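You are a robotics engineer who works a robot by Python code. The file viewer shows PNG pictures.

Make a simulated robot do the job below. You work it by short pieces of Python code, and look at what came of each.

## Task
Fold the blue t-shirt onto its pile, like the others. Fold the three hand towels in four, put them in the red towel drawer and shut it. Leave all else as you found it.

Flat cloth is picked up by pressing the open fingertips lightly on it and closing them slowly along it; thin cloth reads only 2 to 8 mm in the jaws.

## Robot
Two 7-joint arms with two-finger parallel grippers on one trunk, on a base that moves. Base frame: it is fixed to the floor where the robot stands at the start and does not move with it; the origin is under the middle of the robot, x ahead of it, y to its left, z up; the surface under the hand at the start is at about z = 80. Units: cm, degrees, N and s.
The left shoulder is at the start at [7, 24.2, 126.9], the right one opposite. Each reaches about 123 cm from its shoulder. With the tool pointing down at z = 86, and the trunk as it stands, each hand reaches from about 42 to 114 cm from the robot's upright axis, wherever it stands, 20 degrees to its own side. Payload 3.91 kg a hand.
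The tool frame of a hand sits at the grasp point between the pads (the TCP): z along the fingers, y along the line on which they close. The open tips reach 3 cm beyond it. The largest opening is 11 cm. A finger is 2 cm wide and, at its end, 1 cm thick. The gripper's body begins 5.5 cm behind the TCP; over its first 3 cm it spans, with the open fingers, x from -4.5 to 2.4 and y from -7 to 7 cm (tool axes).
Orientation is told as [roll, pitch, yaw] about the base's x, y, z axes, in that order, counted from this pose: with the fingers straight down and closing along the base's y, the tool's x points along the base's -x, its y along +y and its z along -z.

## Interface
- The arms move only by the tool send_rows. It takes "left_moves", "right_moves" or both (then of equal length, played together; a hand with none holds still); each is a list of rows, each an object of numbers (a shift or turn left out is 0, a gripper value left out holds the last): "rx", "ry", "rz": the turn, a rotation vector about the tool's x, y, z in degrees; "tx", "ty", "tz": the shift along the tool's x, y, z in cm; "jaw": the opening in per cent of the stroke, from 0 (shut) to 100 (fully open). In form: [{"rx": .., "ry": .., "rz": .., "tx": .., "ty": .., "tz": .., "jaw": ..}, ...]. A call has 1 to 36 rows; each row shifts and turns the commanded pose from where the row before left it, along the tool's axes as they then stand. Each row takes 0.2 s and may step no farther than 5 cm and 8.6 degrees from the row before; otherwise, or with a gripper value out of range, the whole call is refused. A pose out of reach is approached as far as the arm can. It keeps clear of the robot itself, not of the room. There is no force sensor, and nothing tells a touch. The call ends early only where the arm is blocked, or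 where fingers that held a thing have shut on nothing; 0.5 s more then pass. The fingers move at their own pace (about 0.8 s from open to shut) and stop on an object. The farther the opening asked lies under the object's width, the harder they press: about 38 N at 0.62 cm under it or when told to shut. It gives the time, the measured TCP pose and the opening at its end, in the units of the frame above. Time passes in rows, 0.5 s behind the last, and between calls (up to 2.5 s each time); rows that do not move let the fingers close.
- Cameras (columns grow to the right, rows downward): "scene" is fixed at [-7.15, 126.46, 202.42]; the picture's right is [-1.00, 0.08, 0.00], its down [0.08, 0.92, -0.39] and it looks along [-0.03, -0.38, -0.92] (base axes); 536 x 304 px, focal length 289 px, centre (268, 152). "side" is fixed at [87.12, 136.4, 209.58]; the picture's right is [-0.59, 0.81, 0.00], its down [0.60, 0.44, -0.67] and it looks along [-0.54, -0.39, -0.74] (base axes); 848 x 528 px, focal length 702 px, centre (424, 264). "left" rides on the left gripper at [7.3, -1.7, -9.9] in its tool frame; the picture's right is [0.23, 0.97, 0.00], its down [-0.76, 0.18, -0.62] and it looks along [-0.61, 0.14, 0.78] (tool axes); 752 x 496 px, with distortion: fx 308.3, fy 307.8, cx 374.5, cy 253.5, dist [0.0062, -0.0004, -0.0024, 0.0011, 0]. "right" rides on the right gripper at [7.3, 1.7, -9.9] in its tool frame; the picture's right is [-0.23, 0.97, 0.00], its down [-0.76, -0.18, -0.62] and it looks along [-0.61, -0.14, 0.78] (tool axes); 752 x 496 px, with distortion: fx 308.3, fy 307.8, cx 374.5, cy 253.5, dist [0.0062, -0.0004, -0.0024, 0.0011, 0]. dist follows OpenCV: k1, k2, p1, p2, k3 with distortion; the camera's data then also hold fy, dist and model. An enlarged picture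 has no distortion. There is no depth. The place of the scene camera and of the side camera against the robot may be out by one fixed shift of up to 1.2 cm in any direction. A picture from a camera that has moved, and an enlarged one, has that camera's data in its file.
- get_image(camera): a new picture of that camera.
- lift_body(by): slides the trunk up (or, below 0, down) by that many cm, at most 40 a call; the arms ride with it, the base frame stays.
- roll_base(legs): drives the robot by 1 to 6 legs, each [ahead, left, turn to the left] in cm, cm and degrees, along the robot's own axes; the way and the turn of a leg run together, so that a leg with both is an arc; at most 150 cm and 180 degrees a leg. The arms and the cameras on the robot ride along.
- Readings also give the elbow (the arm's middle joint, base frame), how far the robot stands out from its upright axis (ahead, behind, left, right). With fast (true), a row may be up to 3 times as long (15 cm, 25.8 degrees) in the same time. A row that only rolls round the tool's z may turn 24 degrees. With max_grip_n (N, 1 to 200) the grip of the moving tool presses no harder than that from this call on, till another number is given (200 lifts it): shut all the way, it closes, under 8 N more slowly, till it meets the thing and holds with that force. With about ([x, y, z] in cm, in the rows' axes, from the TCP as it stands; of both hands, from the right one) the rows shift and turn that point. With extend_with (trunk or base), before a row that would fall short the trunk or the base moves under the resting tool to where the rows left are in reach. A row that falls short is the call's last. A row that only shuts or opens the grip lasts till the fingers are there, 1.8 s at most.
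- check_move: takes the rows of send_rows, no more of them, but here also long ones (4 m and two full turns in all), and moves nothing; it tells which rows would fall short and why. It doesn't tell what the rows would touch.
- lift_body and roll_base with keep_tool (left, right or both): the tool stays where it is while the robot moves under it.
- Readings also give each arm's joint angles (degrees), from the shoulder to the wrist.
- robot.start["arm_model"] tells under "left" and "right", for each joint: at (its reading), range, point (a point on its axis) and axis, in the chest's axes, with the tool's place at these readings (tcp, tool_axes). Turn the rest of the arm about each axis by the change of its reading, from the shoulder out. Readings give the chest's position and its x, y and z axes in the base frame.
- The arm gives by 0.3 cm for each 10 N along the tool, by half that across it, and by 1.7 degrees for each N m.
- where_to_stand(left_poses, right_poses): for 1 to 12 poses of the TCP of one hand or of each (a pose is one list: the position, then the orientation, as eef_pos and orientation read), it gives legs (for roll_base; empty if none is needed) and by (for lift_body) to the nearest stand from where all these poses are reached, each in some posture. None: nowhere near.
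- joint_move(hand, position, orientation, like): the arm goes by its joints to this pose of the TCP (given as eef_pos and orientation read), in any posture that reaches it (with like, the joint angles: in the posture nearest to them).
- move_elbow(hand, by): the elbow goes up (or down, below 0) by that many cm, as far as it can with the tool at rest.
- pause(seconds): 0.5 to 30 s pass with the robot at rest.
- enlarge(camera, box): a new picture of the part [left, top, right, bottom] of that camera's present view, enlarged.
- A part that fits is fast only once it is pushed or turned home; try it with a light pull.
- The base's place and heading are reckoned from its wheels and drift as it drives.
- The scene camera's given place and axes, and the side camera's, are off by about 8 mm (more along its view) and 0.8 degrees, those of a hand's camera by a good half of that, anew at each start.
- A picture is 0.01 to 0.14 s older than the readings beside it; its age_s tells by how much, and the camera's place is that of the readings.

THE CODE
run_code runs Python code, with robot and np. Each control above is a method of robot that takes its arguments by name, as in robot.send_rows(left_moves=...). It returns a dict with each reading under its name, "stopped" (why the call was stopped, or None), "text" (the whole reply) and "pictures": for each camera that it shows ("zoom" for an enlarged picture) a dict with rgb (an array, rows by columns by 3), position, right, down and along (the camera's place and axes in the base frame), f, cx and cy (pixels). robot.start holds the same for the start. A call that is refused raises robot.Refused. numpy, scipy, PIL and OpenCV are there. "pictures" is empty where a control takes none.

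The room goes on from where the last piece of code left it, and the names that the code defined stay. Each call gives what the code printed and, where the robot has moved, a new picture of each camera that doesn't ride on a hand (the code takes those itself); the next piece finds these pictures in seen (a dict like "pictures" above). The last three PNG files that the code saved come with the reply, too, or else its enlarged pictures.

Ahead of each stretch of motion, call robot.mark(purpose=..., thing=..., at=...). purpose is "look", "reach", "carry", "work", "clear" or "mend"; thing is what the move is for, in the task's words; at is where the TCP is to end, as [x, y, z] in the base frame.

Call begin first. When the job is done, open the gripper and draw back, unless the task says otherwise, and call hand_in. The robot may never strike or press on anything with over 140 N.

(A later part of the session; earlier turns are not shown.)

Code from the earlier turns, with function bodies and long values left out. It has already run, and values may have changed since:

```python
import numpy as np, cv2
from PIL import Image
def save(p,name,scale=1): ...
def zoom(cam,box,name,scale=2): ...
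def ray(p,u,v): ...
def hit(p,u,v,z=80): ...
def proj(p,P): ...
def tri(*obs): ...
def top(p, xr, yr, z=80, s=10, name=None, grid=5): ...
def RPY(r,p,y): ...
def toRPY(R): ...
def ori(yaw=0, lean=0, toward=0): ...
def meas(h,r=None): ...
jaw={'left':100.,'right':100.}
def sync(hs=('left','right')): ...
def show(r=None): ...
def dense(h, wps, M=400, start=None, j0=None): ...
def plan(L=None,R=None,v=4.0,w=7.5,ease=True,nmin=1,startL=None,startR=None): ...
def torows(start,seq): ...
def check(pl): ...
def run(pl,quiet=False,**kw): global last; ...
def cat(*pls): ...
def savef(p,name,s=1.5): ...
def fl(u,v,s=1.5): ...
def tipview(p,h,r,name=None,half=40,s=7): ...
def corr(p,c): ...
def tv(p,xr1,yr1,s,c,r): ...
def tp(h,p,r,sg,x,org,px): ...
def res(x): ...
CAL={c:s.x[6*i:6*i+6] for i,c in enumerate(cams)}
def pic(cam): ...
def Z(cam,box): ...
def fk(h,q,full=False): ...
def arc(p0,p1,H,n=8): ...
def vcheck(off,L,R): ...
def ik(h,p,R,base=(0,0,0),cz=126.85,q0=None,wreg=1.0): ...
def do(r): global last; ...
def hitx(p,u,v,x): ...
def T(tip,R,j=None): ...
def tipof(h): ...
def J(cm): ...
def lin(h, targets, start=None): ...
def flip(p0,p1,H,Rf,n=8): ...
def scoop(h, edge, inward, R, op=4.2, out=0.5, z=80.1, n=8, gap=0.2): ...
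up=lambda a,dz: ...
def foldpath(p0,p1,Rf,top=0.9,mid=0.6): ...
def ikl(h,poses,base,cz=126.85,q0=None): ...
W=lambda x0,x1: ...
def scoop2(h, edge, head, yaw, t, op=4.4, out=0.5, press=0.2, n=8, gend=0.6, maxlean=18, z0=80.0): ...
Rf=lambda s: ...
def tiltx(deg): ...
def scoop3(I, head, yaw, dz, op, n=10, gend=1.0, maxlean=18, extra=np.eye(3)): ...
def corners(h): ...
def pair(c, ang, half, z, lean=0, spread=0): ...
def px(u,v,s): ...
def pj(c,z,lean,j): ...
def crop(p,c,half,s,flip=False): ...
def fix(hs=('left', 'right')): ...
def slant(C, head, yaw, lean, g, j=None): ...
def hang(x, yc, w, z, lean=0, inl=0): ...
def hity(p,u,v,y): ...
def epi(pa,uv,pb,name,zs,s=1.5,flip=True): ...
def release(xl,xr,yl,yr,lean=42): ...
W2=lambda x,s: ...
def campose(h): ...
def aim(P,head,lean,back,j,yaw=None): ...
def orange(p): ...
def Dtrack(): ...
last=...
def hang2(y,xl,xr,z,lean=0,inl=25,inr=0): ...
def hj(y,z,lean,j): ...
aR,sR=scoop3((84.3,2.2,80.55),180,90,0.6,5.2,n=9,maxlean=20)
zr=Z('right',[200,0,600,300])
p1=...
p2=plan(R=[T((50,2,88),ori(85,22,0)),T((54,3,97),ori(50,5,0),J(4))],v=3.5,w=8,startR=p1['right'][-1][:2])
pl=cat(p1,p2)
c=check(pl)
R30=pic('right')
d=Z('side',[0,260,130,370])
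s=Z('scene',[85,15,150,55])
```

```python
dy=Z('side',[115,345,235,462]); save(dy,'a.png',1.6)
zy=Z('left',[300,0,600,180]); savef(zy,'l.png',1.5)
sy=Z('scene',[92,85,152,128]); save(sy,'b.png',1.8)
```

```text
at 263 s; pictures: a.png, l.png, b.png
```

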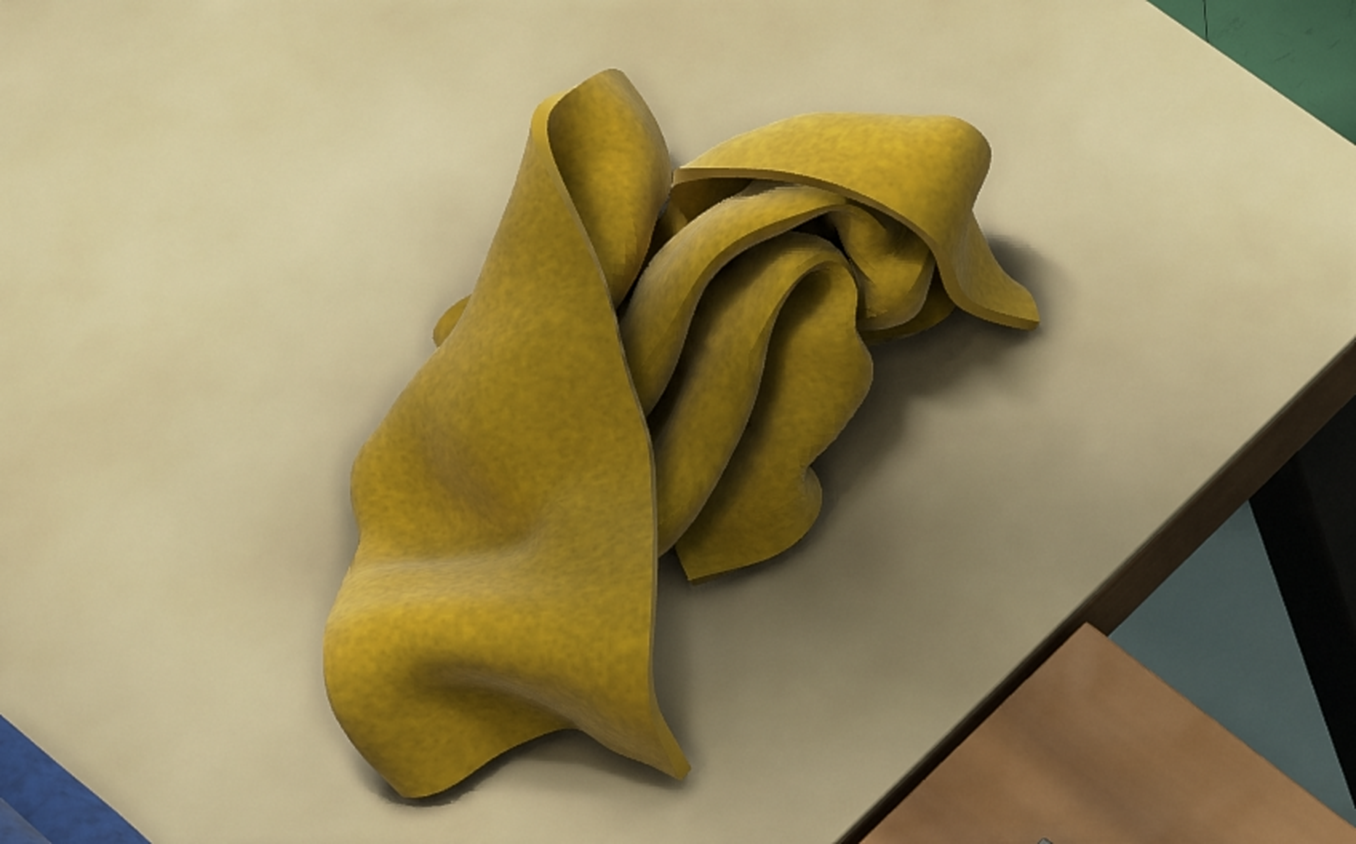

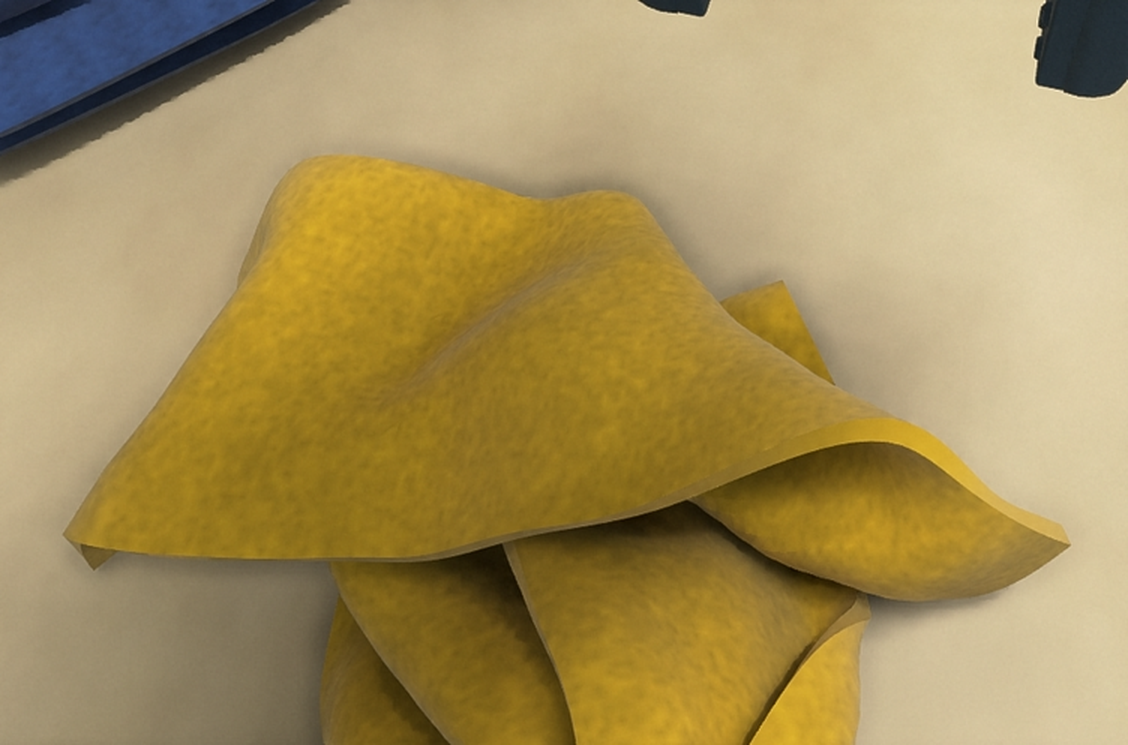

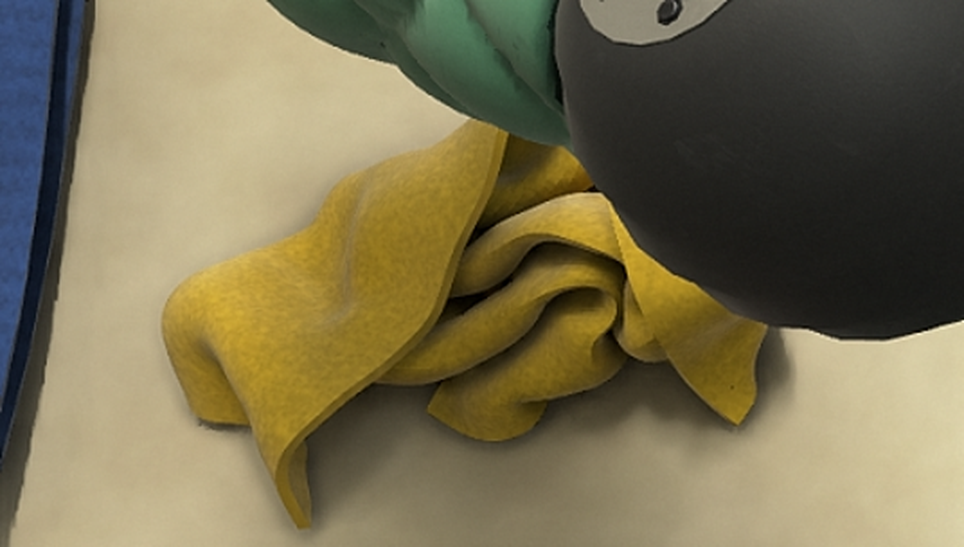

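```python
robot.mark(purpose='reach',thing='yellow hand towel',at=[62,60,95])
do(robot.roll_base(legs=[[-5,41,0]]))
pl=plan(L=[T((63,61,92),ori(-80,10,-90),J(4))],R=[T((47,32,91),ori(60,25,70),J(3.6))],v=4,w=8)
c=check(pl)
if 'every row' in c['text']: run(pl)
L31=pic('left');R31=pic('right'); savef(L31,'l.png',1.4); savef(R31,'r.png',1.4)
```

```text
left [49.58, 80.83, 102.94] [-0.3, -0.3, -50.2] open 3.96 err [0. 0. 0.] q [72.9, 82.1, -91.0, 131.7, 75.9, -77.9, 1.8] elbow [15.8, 116.6, 133.6]
right [49.32, 43.76, 99.8] [-4.1, -3.2, 49.9] open 3.9 err [0. 0. 0.] q [61.3, 26.6, -84.0, 125.5, 59.2, -99.1, 44.1] elbow [47.5, -6.3, 113.2]
t 267.2 base [-2.8, 40.07, -0.5] chest [-1.9, 40.05, 136.82] stopped: None
8 rows; every row is in reach
left [63.04, 61.57, 94.9] [-1.7, -9.8, -79.6] open 3.96 err [ 0.04  0.05 -0.05] q [70.0, 56.2, -91.9, 115.3, 76.1, -69.3, -18.9] elbow [36.2, 106.1, 125.5]
right [46.57, 30.84, 93.71] [4.7, -24.7, 58.9] open 3.6 err [ 0.    0.03 -0.01] q [49.9, 51.8, -82.4, 134.1, 50.5, -64.6, 21.2] elbow [31.3, -25.39, 113.9]
t 270.0 base [-2.79, 40.04, -0.5] chest [-1.83, 39.6, 136.92] stopped: None
at 270 s; pictures: scene, side, l.png, r.png
```

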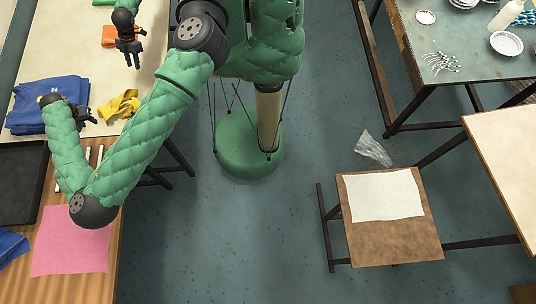

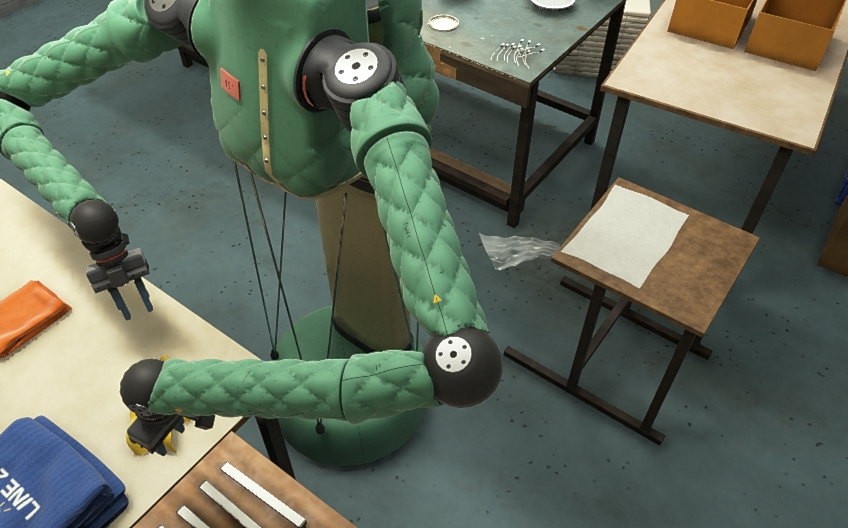

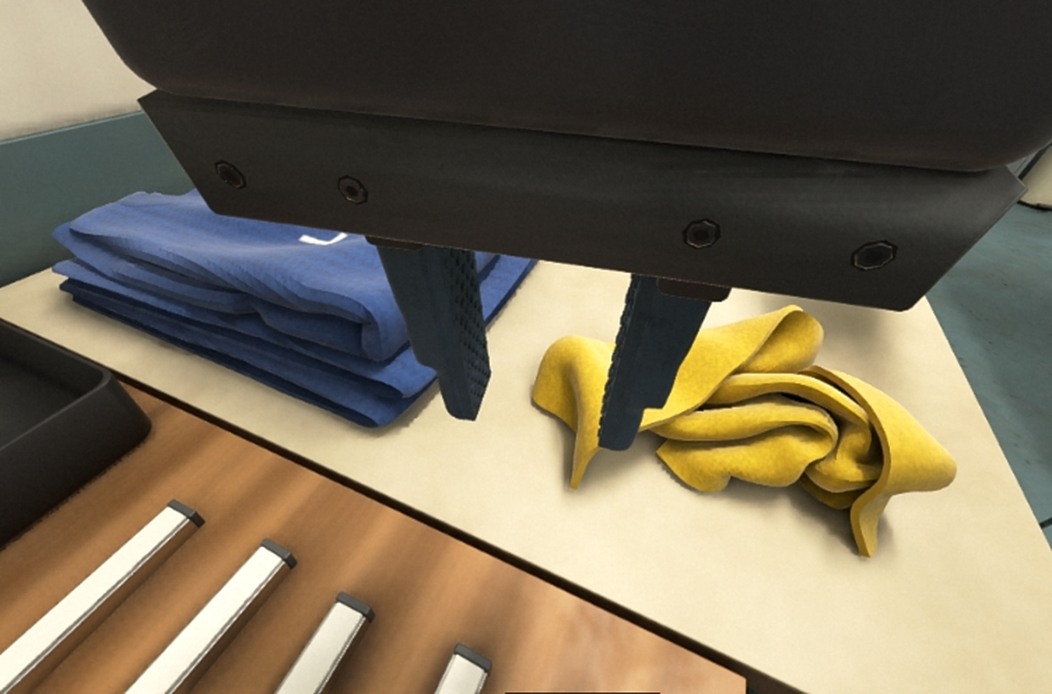

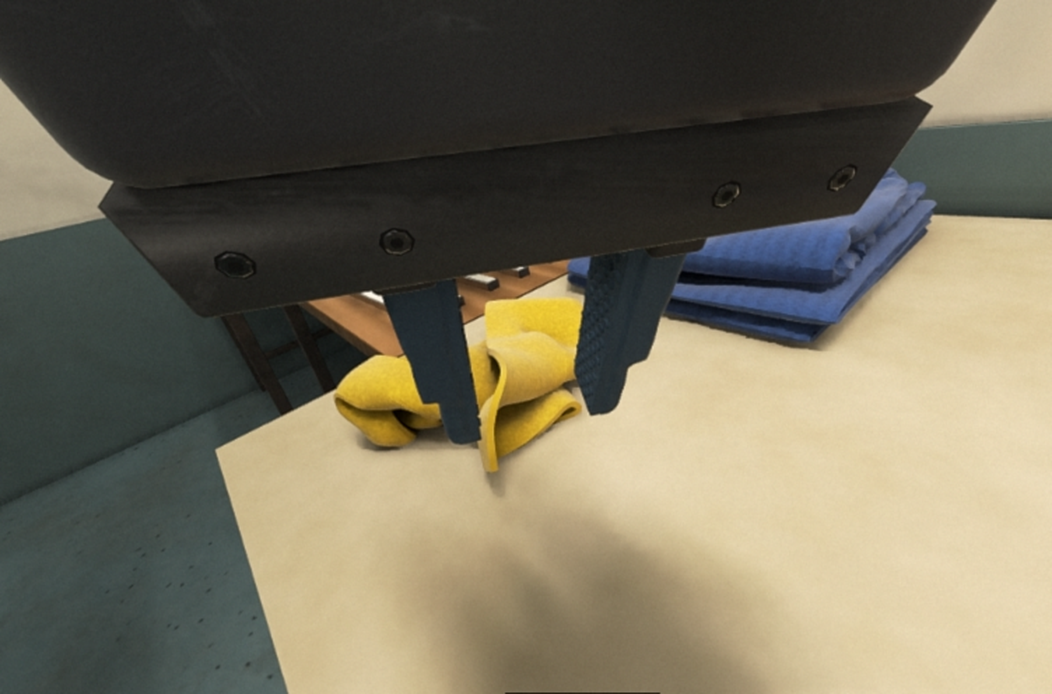

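```python
zl=Z('left',[110,80,390,290]); savef(zl,'l.png',1.6); zr=Z('right',[330,140,520,290]); savef(zr,'r.png',1.3)
sy2=Z('scene',[92,82,152,128]); save(sy2,'b.png',1.8)
print('table corner',hit(R31,*fl(216,448,1.4),80.05),hit(sy2 if False else corr(robot.start['pictures']['side'],CAL['side']),284.5,377,80.05))
```

```text
table corner [36.11 61.26 80.05] [36.6  62.38 80.05]
at 270 s; pictures: l.png, r.png, b.png
```

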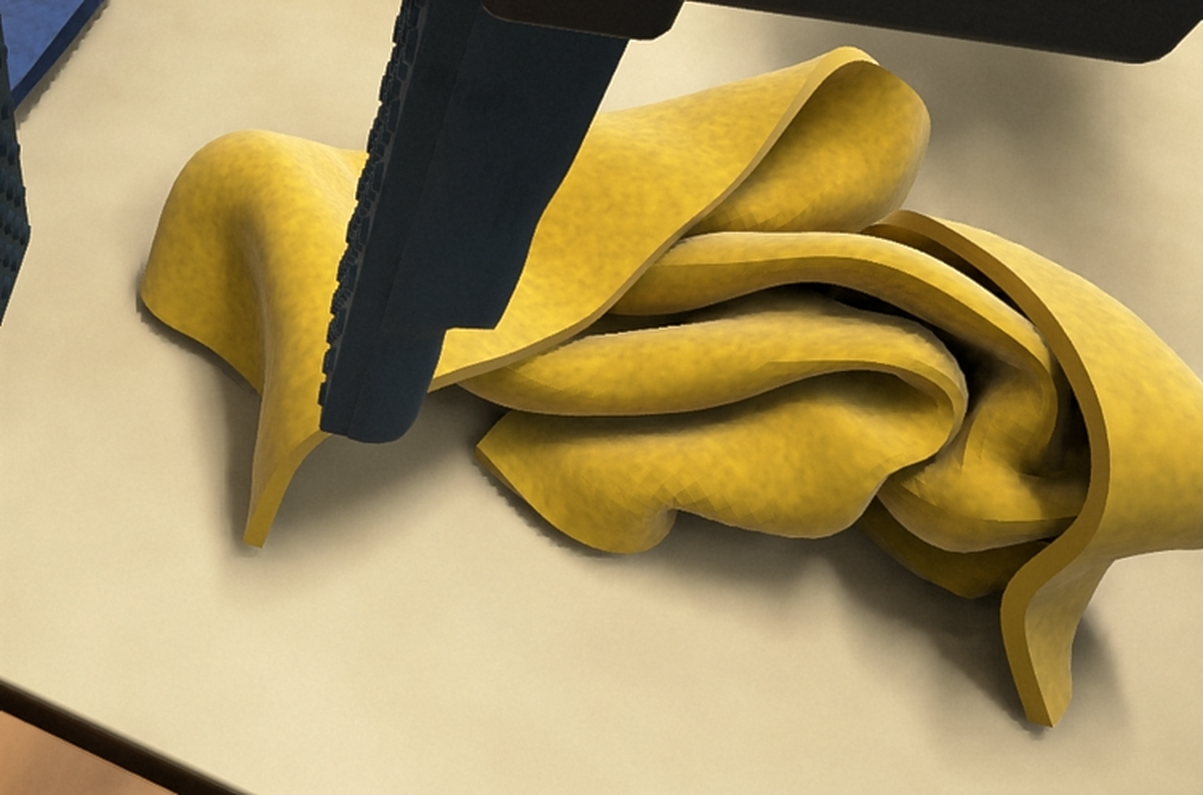

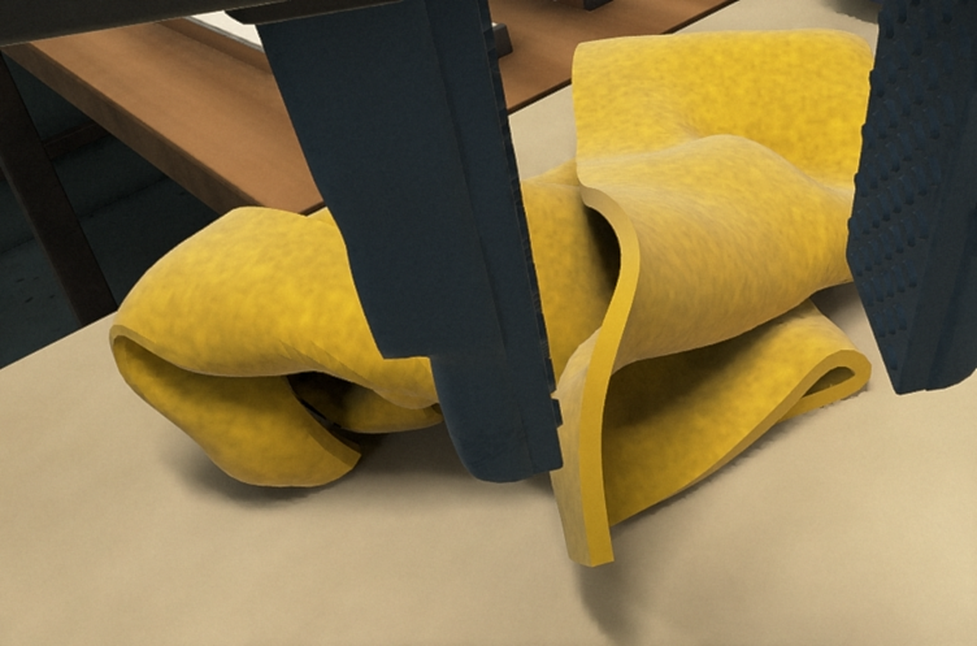

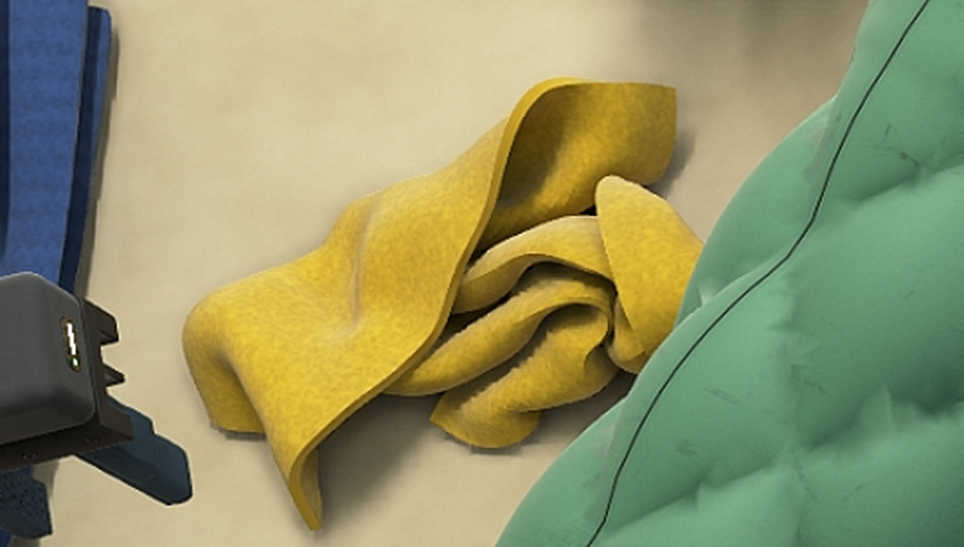

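```python
def sh(p,d): q=dict(p); q['position']=np.array(p['position'])+np.array(d); return q
print('yF (flat) left now',hit(zl,*fl(477,446,1.6),80.4),'scene',hit(sy2,*px(431,420,1.8),80.4),'side',hit(dy,*px(690,578,1.6),80.4))
dS=hit(zl,*fl(477,446,1.6),80.4)-hit(sy2,*px(431,420,1.8),80.4); S=sh(sy2,dS)
dD=hit(zl,*fl(477,446,1.6),80.4)-hit(dy,*px(690,578,1.6),80.4); Dd=sh(dy,dD)
print('yC',tri((zl,*fl(254,546,1.6)),(S,*px(315,530,1.8)),(Dd,*px(686,777,1.6))))
print('yC bend',tri((zl,*fl(300,452,1.6)),(S,*px(297,460,1.8))))
print('yE',tri((zr,*fl(598,565,1.3)),(S,*px(675,88,1.8))))
print('yE arch',tri((zr,*fl(628,265,1.3)),(S,*px(530,95,1.8))), tri((zl,*fl(845,55,1.6)),(zr,*fl(628,265,1.3))))
print('yE low',tri((zr,*fl(552,400,1.3)),(S,*px(665,180,1.8))))
zyn=sh(zy,[-0.3,-0.7,0]); print('yE from top',hit(zyn,*fl(1068,545),81),'yC',hit(zyn,*fl(95,568),80.4),hit(zyn,*fl(65,535),82.5))
Image.fromarray(np.hstack([top(zyn,(44,68),(34,60),82,22,grid=2),top(S,(44,68),(34,60),82,22,grid=2)])).save('a.png')
```

```text
yF (flat) left now [57.85 51.97 80.4 ] scene [57.77 53.03 80.4 ] side [58.26 53.02 80.4 ]
yC (array([61.89, 56.59, 80.37]), [0.12, 0.04, 0.09])
yC bend (array([61.5 , 55.11, 82.74]), [0.33, 0.33])
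yE (array([48.13, 38.53, 82.75]), [0.08, 0.08])
yE arch (array([51.95, 41.11, 86.34]), [0.32, 0.32]) (array([51.87, 41.07, 86.23]), [0.21, 0.21])
yE low (array([49.24, 42.65, 82.78]), [0.89, 0.89])
yE from top [47.91 37.95 81.  ] yC [61.3  56.19 80.4 ] [61.47 55.75 82.5 ]
at 270 s; pictures: a.png
```

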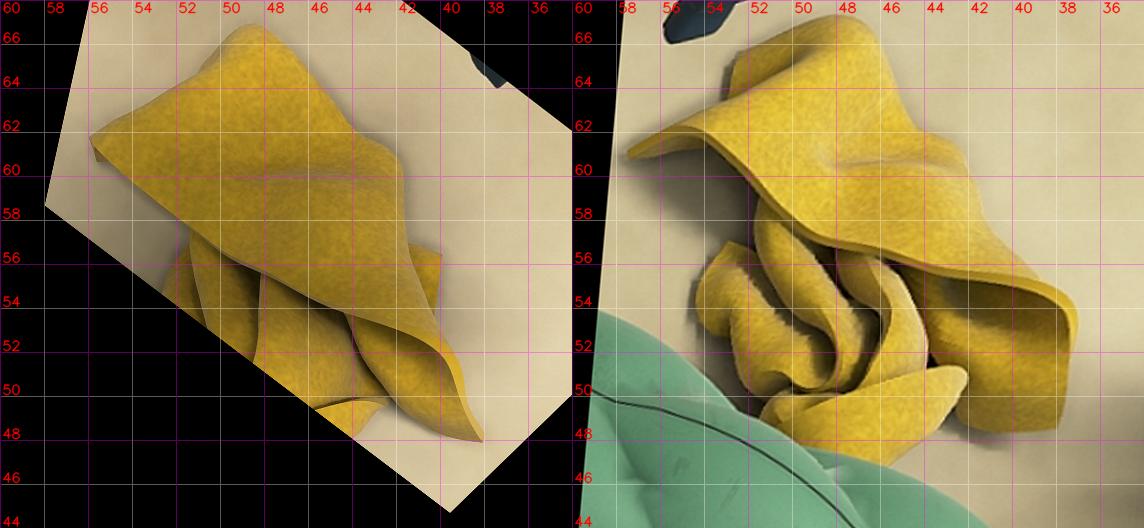

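```python
def poly(pts,n=40):
    pts=np.array(pts,float); s=np.r_[0,np.cumsum(np.linalg.norm(np.diff(pts,axis=0),axis=1))]; t=np.linspace(0,s[-1],n); return np.c_[np.interp(t,s,pts[:,0]),np.interp(t,s,pts[:,1])]
def match(pa,A,pb,B):
    for a_ in A:
        best=min((tri((pa,*a_),(pb,*b)) for b in poly(B,120)),key=lambda x:x[1][0]); print(best)
print('short'); match(zr,[fl(*q,1.3) for q in [(599,560),(593,480),(592,400),(608,330),(627,265)]],S,[px(*q,1.8) for q in [(675,88),(620,84),(560,80),(530,95),(508,130)]])
print('long'); match(S,[px(*q,1.8) for q in [(676,110),(674,140),(665,175)]],zyn,[fl(*q) for q in [(1068,545),(1030,572),(990,593),(930,600),(870,593),(800,568)]])
print('yC short'); match(zl,[fl(*q,1.6) for q in [(254,546),(270,500),(290,460),(320,435)]],S,[px(*q,1.8) for q in [(315,530),(300,490),(297,460),(320,430),(380,385)]])
print('yC long',[hit(zl,*fl(*q,1.6),80.5) for q in [(245,543),(255,450),(260,392),(200,340),(143,300)]],[hit(Dd,*px(*q,1.6),80.5) for q in [(686,777),(630,757),(575,730),(500,755),(420,798)]])
```

```text
short
(array([48.16, 38.55, 82.8 ]), [0.04, 0.04])
(array([48.73, 39.16, 83.9 ]), [0.0, 0.0])
(array([49.44, 39.75, 85.  ]), [0.01, 0.01])
(array([50.33, 40.15, 85.85]), [0.01, 0.01])
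(array([51.34, 40.63, 86.56]), [0.01, 0.01])
long
(array([48.13, 39.54, 82.68]), [0.0, 0.0])
(array([48.5 , 40.39, 81.81]), [0.0, 0.0])
(array([49.23, 41.31, 80.72]), [0.01, 0.01])
yC short
(array([61.76, 56.72, 80.72]), [0.0, 0.0])
(array([61.73, 56.12, 81.62]), [0.01, 0.01])
(array([61.58, 55.63, 82.52]), [0.0, 0.0])
(array([61.13, 55.53, 83.55]), [0.01, 0.01])
yC long [array([61.97, 56.61, 80.5 ]), array([62.51, 54.33, 80.5 ]), array([62.91, 52.76, 80.5 ]), array([64.75, 51.92, 80.5 ]), array([66.52, 51.34, 80.5 ])] [array([61.98, 56.74, 80.5 ]), array([62.51, 55.04, 80.5 ]), array([62.88, 53.18, 80.5 ]), array([64.6 , 52.12, 80.5 ]), array([66.74, 51.4 , 80.5 ])]
at 270 s; pictures: none, as the robot has not moved
```

```python
fix()
def frame(z,y):
    z=np.array(z,float);z/=np.linalg.norm(z);y=np.array(y,float);y-=z*(y@z);y/=np.linalg.norm(y);return np.c_[np.cross(y,z),y,z]
RR_=frame((0.037,0.712,-0.684),(-0.889,0.338,0.28)); RL_=ori(-75,42,-75)
gR=T((48.96,40.87,82.6),RR_,J(2.5)); gL=T((62.2,54.4,81.0),RL_,J(2.6))
bk=lambda g,d:(g[0]-g[1][:,2]*d,g[1],g[2])
robot.mark(purpose='reach',thing='yellow hand towel',at=list(gR[0]))
pl=plan(L=[bk(gL,8),bk(gL,3.5)],R=[bk(gR,8),bk(gR,4)],v=2.5,w=7)
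c=check(cat(pl,{'left':[gL],'right':[gR]}))
if 'every row' in c['text']: run(pl)
savef(Z('right',[230,60,530,300]),'r.png',1.1); savef(Z('left',[230,60,530,300]),'l.png',1.1)
```

```text
9 rows; every row is in reach
left [61.19, 58.63, 85.89] [0.2, -41.8, -75.1] open 2.76 err [0.12 0.03 0.06] q [54.6, 60.0, -89.0, 112.1, 82.7, -31.1, -31.8] elbow [29.8, 108.3, 119.4]
right [48.69, 35.87, 87.42] [22.9, -41.1, 54.3] open 2.61 err [-0.01  0.04 -0.03] q [44.4, 49.6, -82.9, 122.4, 66.4, -38.1, 1.0] elbow [30.0, -24.0, 110.1]
t 272.7 base [-2.79, 40.05, -0.5] chest [-1.88, 39.64, 136.77] stopped: None
at 273 s; pictures: scene, side, r.png, l.png
```

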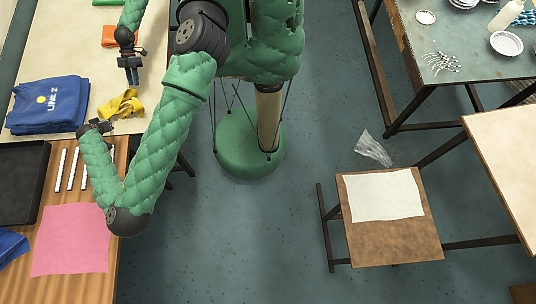

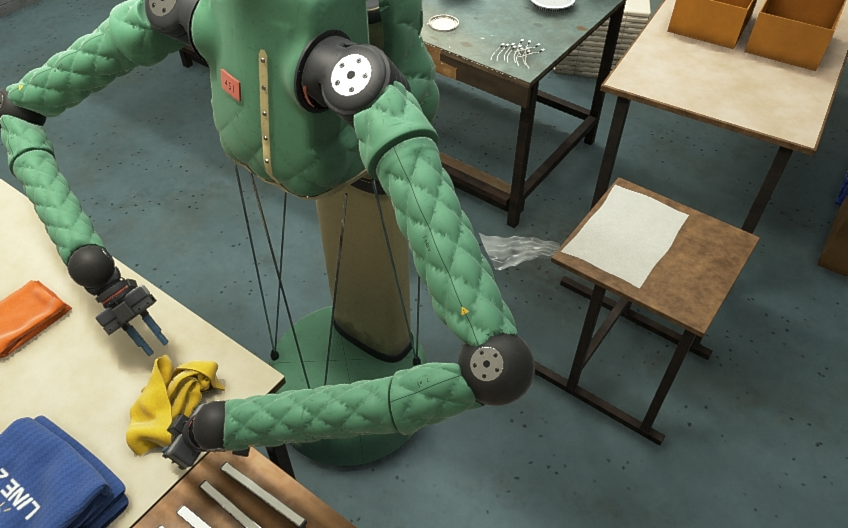

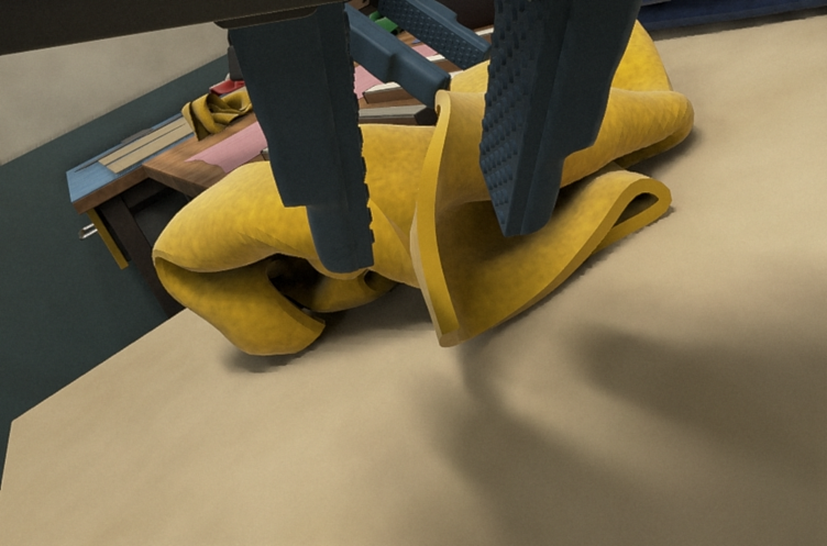

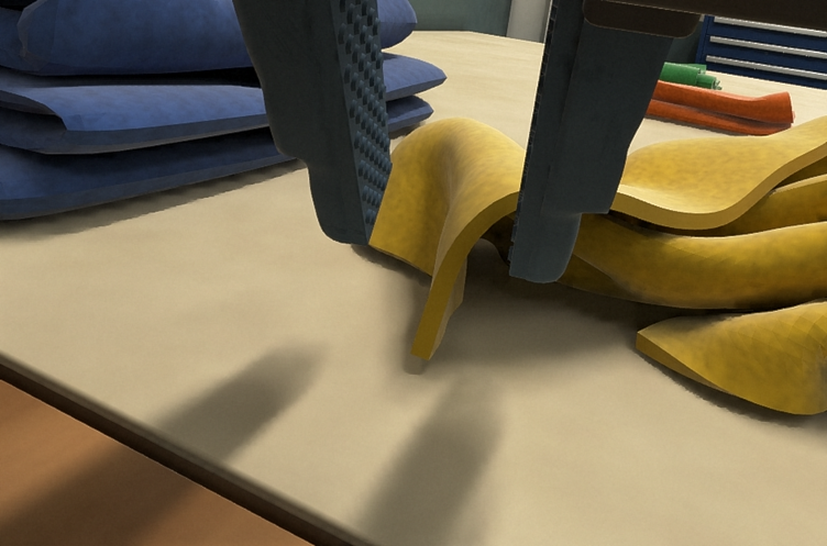

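```python
import inspect
show()
print(gL,gR)
```

```text
left [61.19, 58.63, 85.89] [0.2, -41.8, -75.1] open 2.76 err [0.12 0.03 0.06] q [54.6, 60.0, -89.0, 112.1, 82.7, -31.1, -31.8] elbow [29.8, 108.3, 119.4]
right [48.69, 35.87, 87.42] [22.9, -41.1, 54.3] open 2.61 err [-0.01  0.04 -0.03] q [44.4, 49.6, -82.9, 122.4, 66.4, -38.1, 1.0] elbow [30.0, -24.0, 110.1]
t 272.7 base [-2.79, 40.05, -0.5] chest [-1.88, 39.64, 136.77] stopped: None
(array([61.68, 56.34, 83.23]), array([[-0.19,  0.97,  0.17],
       [ 0.72,  0.26, -0.65],
       [-0.67, -0.  , -0.74]]), 23.614895549500456) (array([48.85, 38.71, 84.68]), array([[-0.44, -0.9 ,  0.04],
       [-0.61,  0.33,  0.72],
       [-0.66,  0.29, -0.69]]), 22.70663033605813)
at 273 s; pictures: none, as the robot has not moved
```

```python
pl_=pic('left');pr_=pic('right');ps=pic('side')
savef(pl_,'l.png');savef(pr_,'r.png');save(ps,'s.png',1.5)
```

```text
at 273 s; pictures: l.png, r.png, s.png
```

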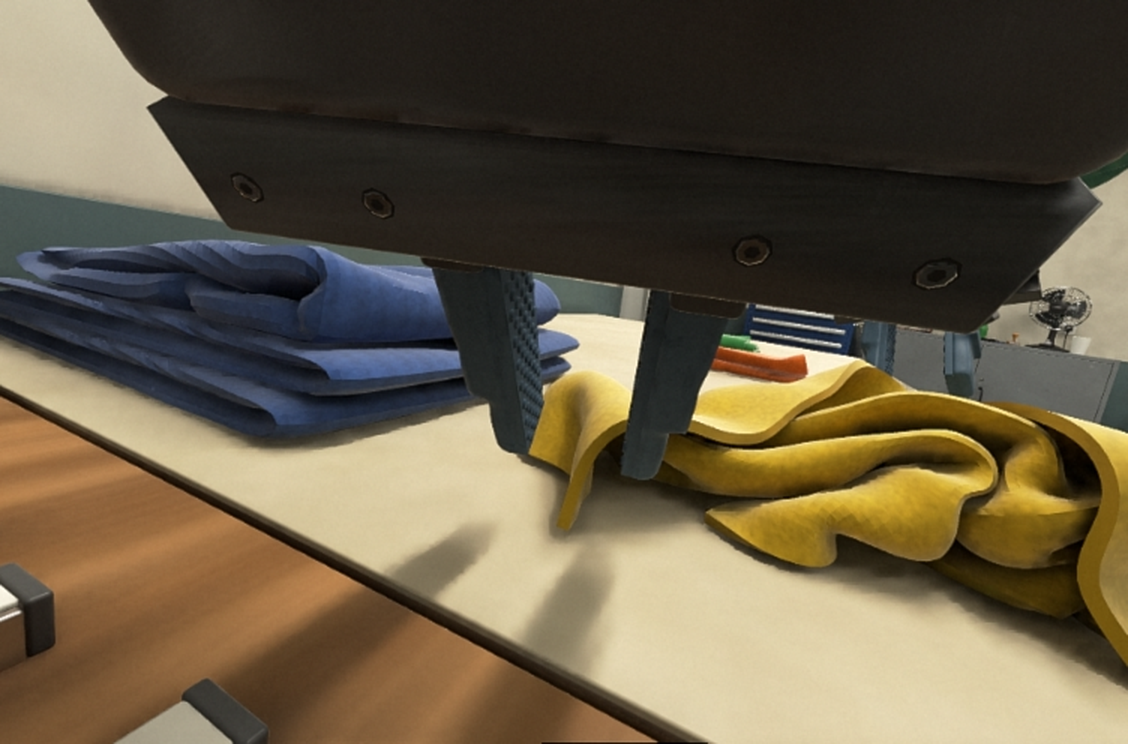

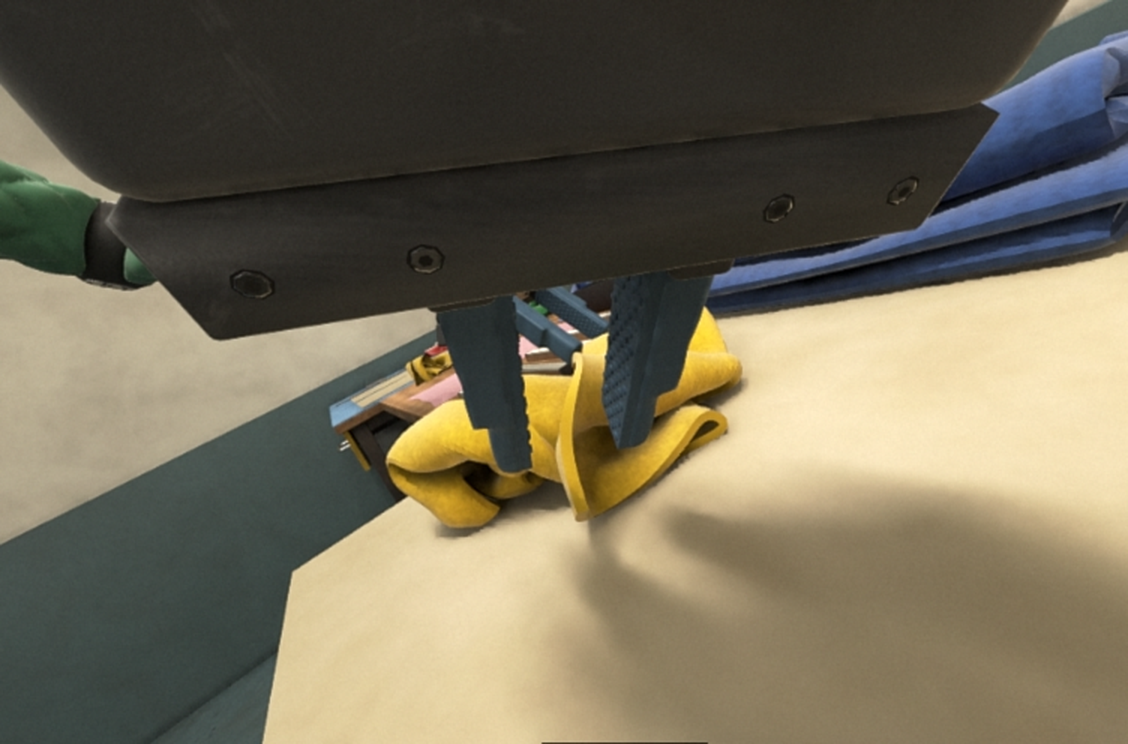

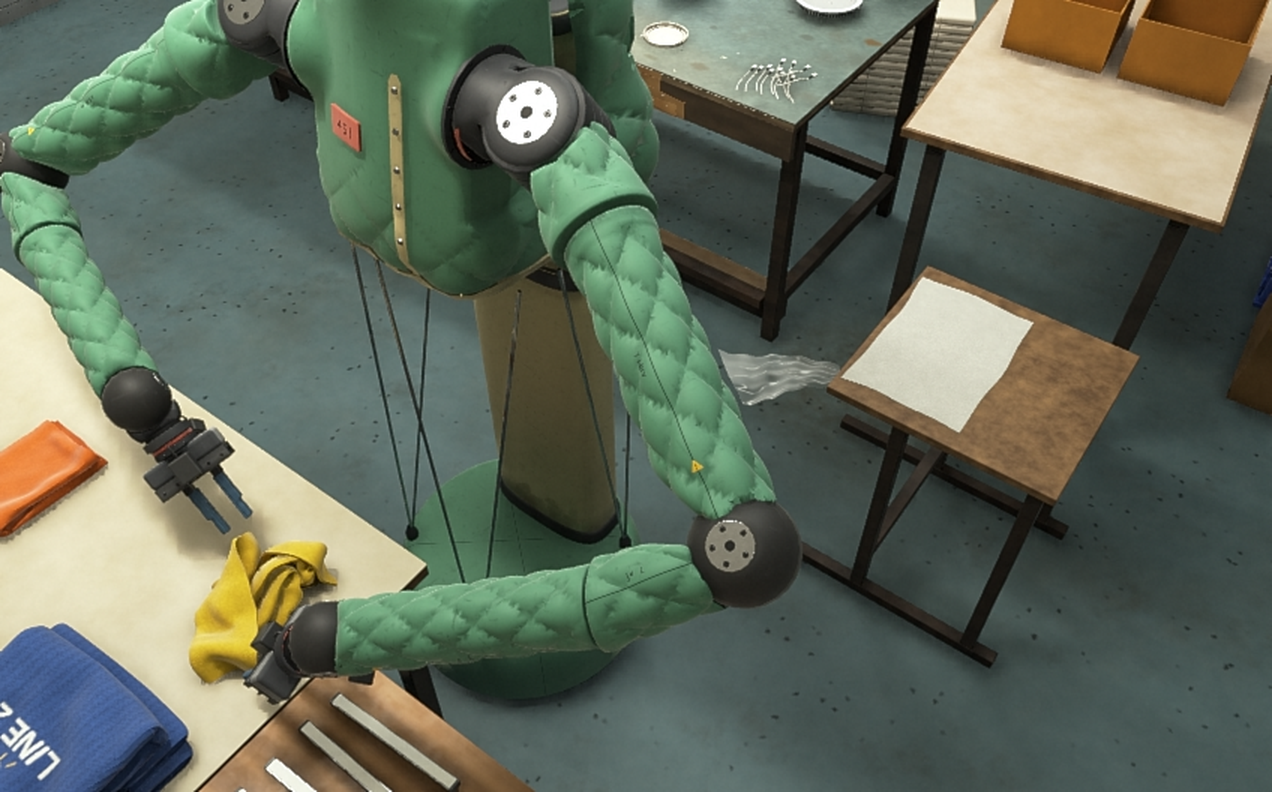

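```python
robot.mark(purpose='reach',thing='yellow hand towel',at=[float(v) for v in gL[0]])
pl={'left':lin('left',[(gL,3)]),'right':lin('right',[(gR,3)])}
run(pl)
pl_=pic('left');pr_=pic('right')
savef(pl_,'l.png');savef(pr_,'r.png')
```

```text
left [61.7, 56.4, 83.27] [0.2, -41.8, -75.1] open 2.76 err [0.02 0.06 0.04] q [53.2, 56.8, -89.2, 109.7, 79.8, -30.2, -29.9] elbow [31.3, 106.5, 117.3]
right [48.82, 38.77, 84.66] [22.9, -41.1, 54.3] open 2.61 err [-0.03  0.06 -0.02] q [42.7, 45.7, -83.2, 119.3, 63.1, -37.8, 2.4] elbow [30.9, -21.4, 107.5]
t 274.4 base [-2.79, 40.05, -0.5] chest [-1.86, 39.65, 136.77] stopped: None
at 274 s; pictures: scene, side, l.png, r.png
```

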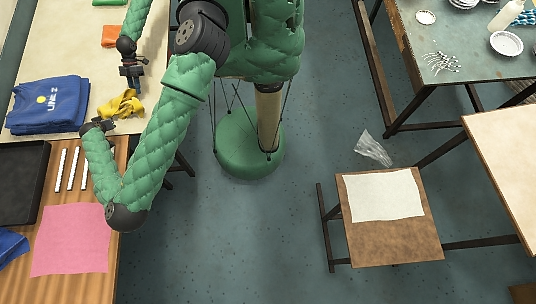

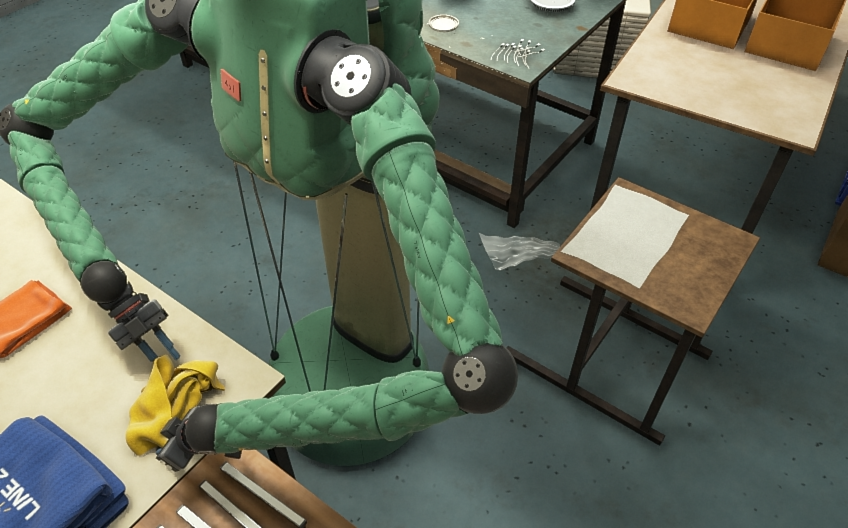

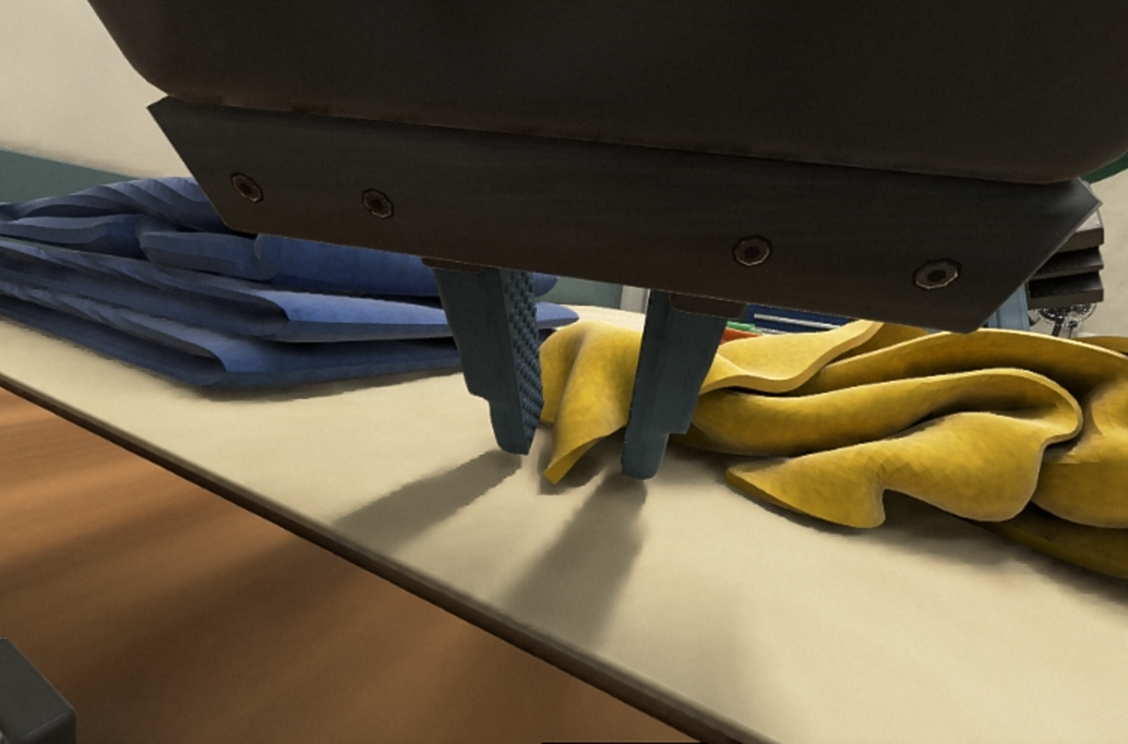

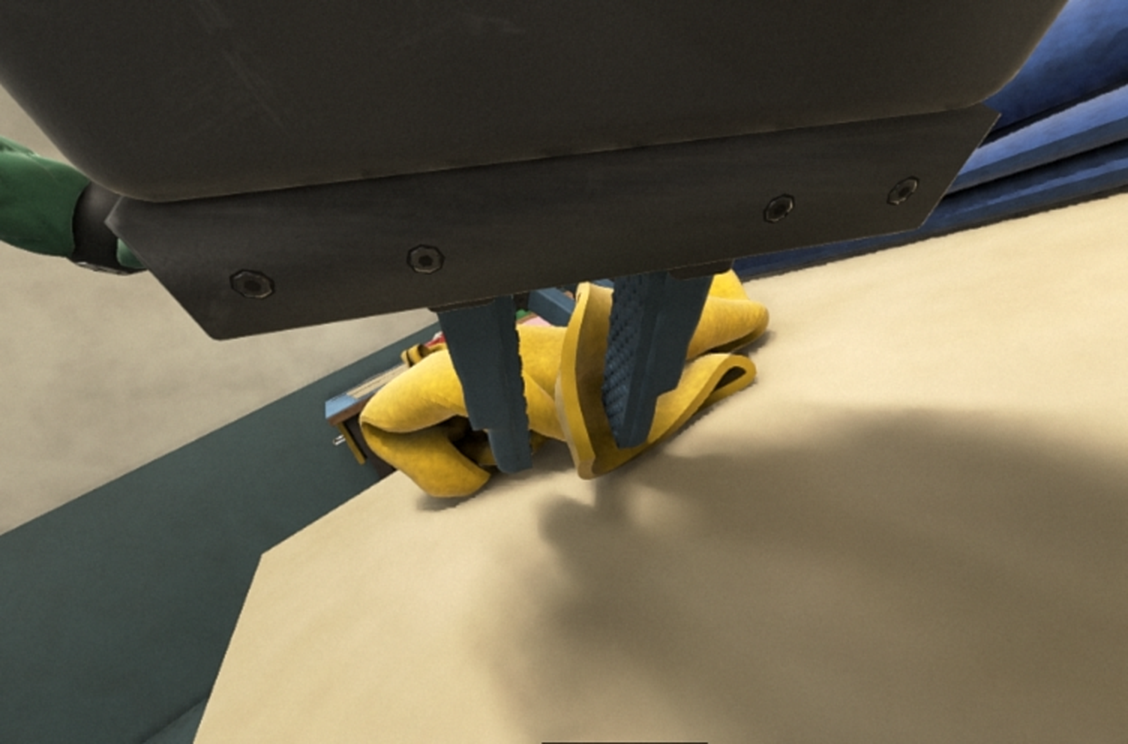

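```python
p,R=meas('left')
for uv in [(553,483),(545,472),(580,450),(622,430),(600,437)]:
    for z in (80.3,80.6,81.0,81.6,82.2):
        P=hit(pl_,*fl(*uv,1.5),z); print(uv,z,np.round(P,2),np.round(R.T@(P-p),2))
u0,v0=fl(700,520,1.5);u1,v1=fl(460,320,1.5)
zl=Z('left',[int(u0),int(v0),int(u1),int(v1)]); savef(zl,'zl.png',1.2)
zr=Z('right',[int(u0),int(v0),int(u1),int(v1+30)]); savef(zr,'zr.png',1.2)
```

```text
(553, 483) 80.3 [61.99 56.29 80.3 ] [1.84 0.24 2.34]
(553, 483) 80.6 [61.72 56.89 80.6 ] [2.13 0.14 1.68]
(553, 483) 81.0 [61.38 57.7  81.  ] [2.51 0.02 0.8 ]
(553, 483) 81.6 [60.85 58.91 81.6 ] [ 3.08 -0.17 -0.52]
(553, 483) 82.2 [60.33 60.12 82.2 ] [ 3.65 -0.36 -1.83]
(545, 472) 80.3 [62.5  55.79 80.3 ] [1.38 0.61 2.75]
(545, 472) 80.6 [62.21 56.42 80.6 ] [1.7  0.49 2.07]
(545, 472) 81.0 [61.83 57.26 81.  ] [2.11 0.34 1.16]
(545, 472) 81.6 [61.25 58.53 81.6 ] [ 2.73  0.11 -0.2 ]
(545, 472) 82.2 [60.67 59.79 82.2 ] [ 3.35 -0.12 -1.56]
(580, 450) 80.3 [62.44 53.35 80.3 ] [-0.36 -0.09  4.31]
(580, 450) 80.6 [62.15 54.11 80.6 ] [ 0.05 -0.16  3.54]
(580, 450) 81.0 [61.77 55.13 81.  ] [ 0.59 -0.27  2.52]
(580, 450) 81.6 [61.2  56.67 81.6 ] [ 1.4  -0.42  0.99]
(580, 450) 82.2 [60.63 58.2  82.2 ] [ 2.21 -0.57 -0.55]
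(622, 430) 80.3 [62.05 49.99 80.3 ] [-2.71 -1.33  6.4 ]
(622, 430) 80.6 [61.79 50.93 80.6 ] [-2.17 -1.34  5.52]
(622, 430) 81.0 [61.43 52.2  81.  ] [-1.46 -1.35  4.35]
(622, 430) 81.6 [60.9 54.1 81.6] [-0.39 -1.37  2.59]
(622, 430) 82.2 [60.37 56.   82.2 ] [ 0.68 -1.39  0.83]
(600, 437) 80.3 [62.41 51.52 80.3 ] [-1.67 -0.59  5.48]
(600, 437) 80.6 [62.13 52.38 80.6 ] [-1.2  -0.64  4.65]
(600, 437) 81.0 [61.75 53.54 81.  ] [-0.56 -0.7   3.54]
(600, 437) 81.6 [61.18 55.27 81.6 ] [ 0.4  -0.8   1.88]
(600, 437) 82.2 [60.61 57.   82.2 ] [ 1.35 -0.9   0.22]
at 274 s; pictures: zl.png, zr.png
```

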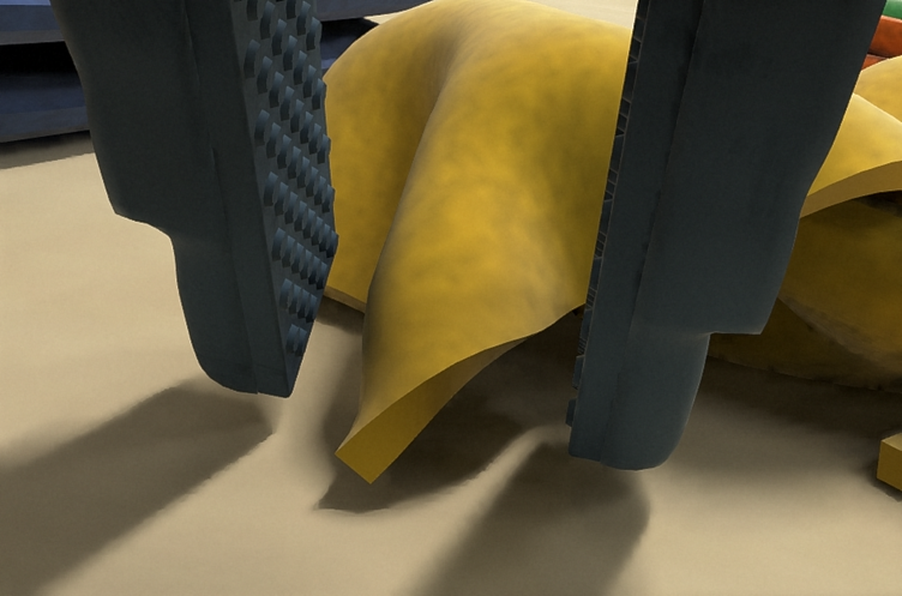

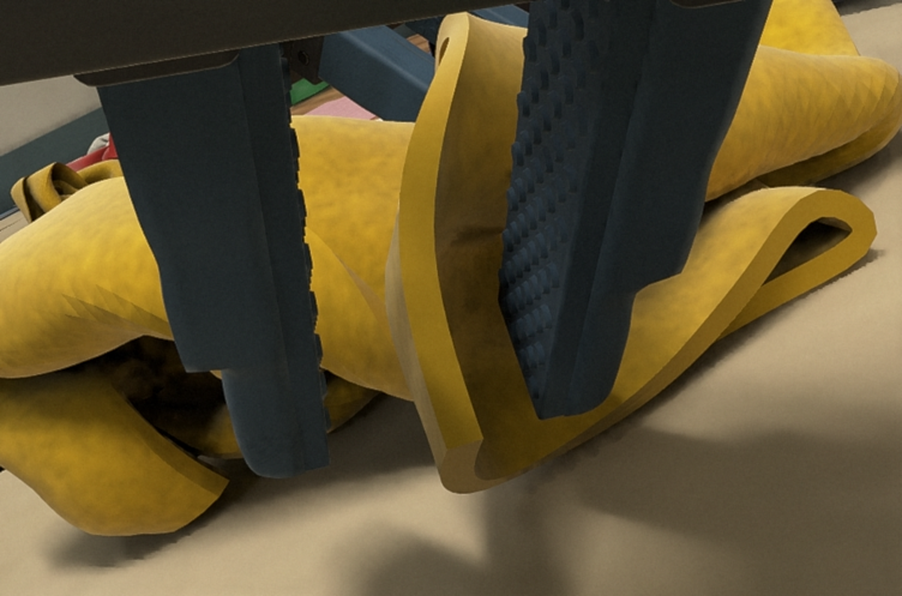

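```python
pl={'left':lin('left',[((None,None,0),4),((None,None,0),1)]),'right':lin('right',[((None,None,0),4),((None,None,0),1)])}
run(pl)
zl=Z('left',[int(u0),int(v0),int(u1),int(v1)]); savef(zl,'zl.png',1.0)
zr=Z('right',[int(u0),int(v0),int(u1),int(v1+30)]); savef(zr,'zr.png',1.0)
```

```text
left [61.7, 56.39, 83.29] [-0.2, -42.0, -74.9] open 0.45 err [0.02 0.05 0.06] q [53.1, 56.8, -89.1, 109.6, 80.7, -30.1, -30.6] elbow [31.3, 106.5, 117.2]
right [48.85, 38.71, 84.62] [23.4, -41.3, 54.0] open 0.27 err [ 0.    0.   -0.06] q [42.7, 45.8, -83.3, 119.2, 63.8, -37.5, 1.8] elbow [30.9, -21.4, 107.5]
t 276.4 base [-2.79, 40.05, -0.5] chest [-1.87, 39.65, 136.77] stopped: None
at 276 s; pictures: scene, side, zl.png, zr.png
```

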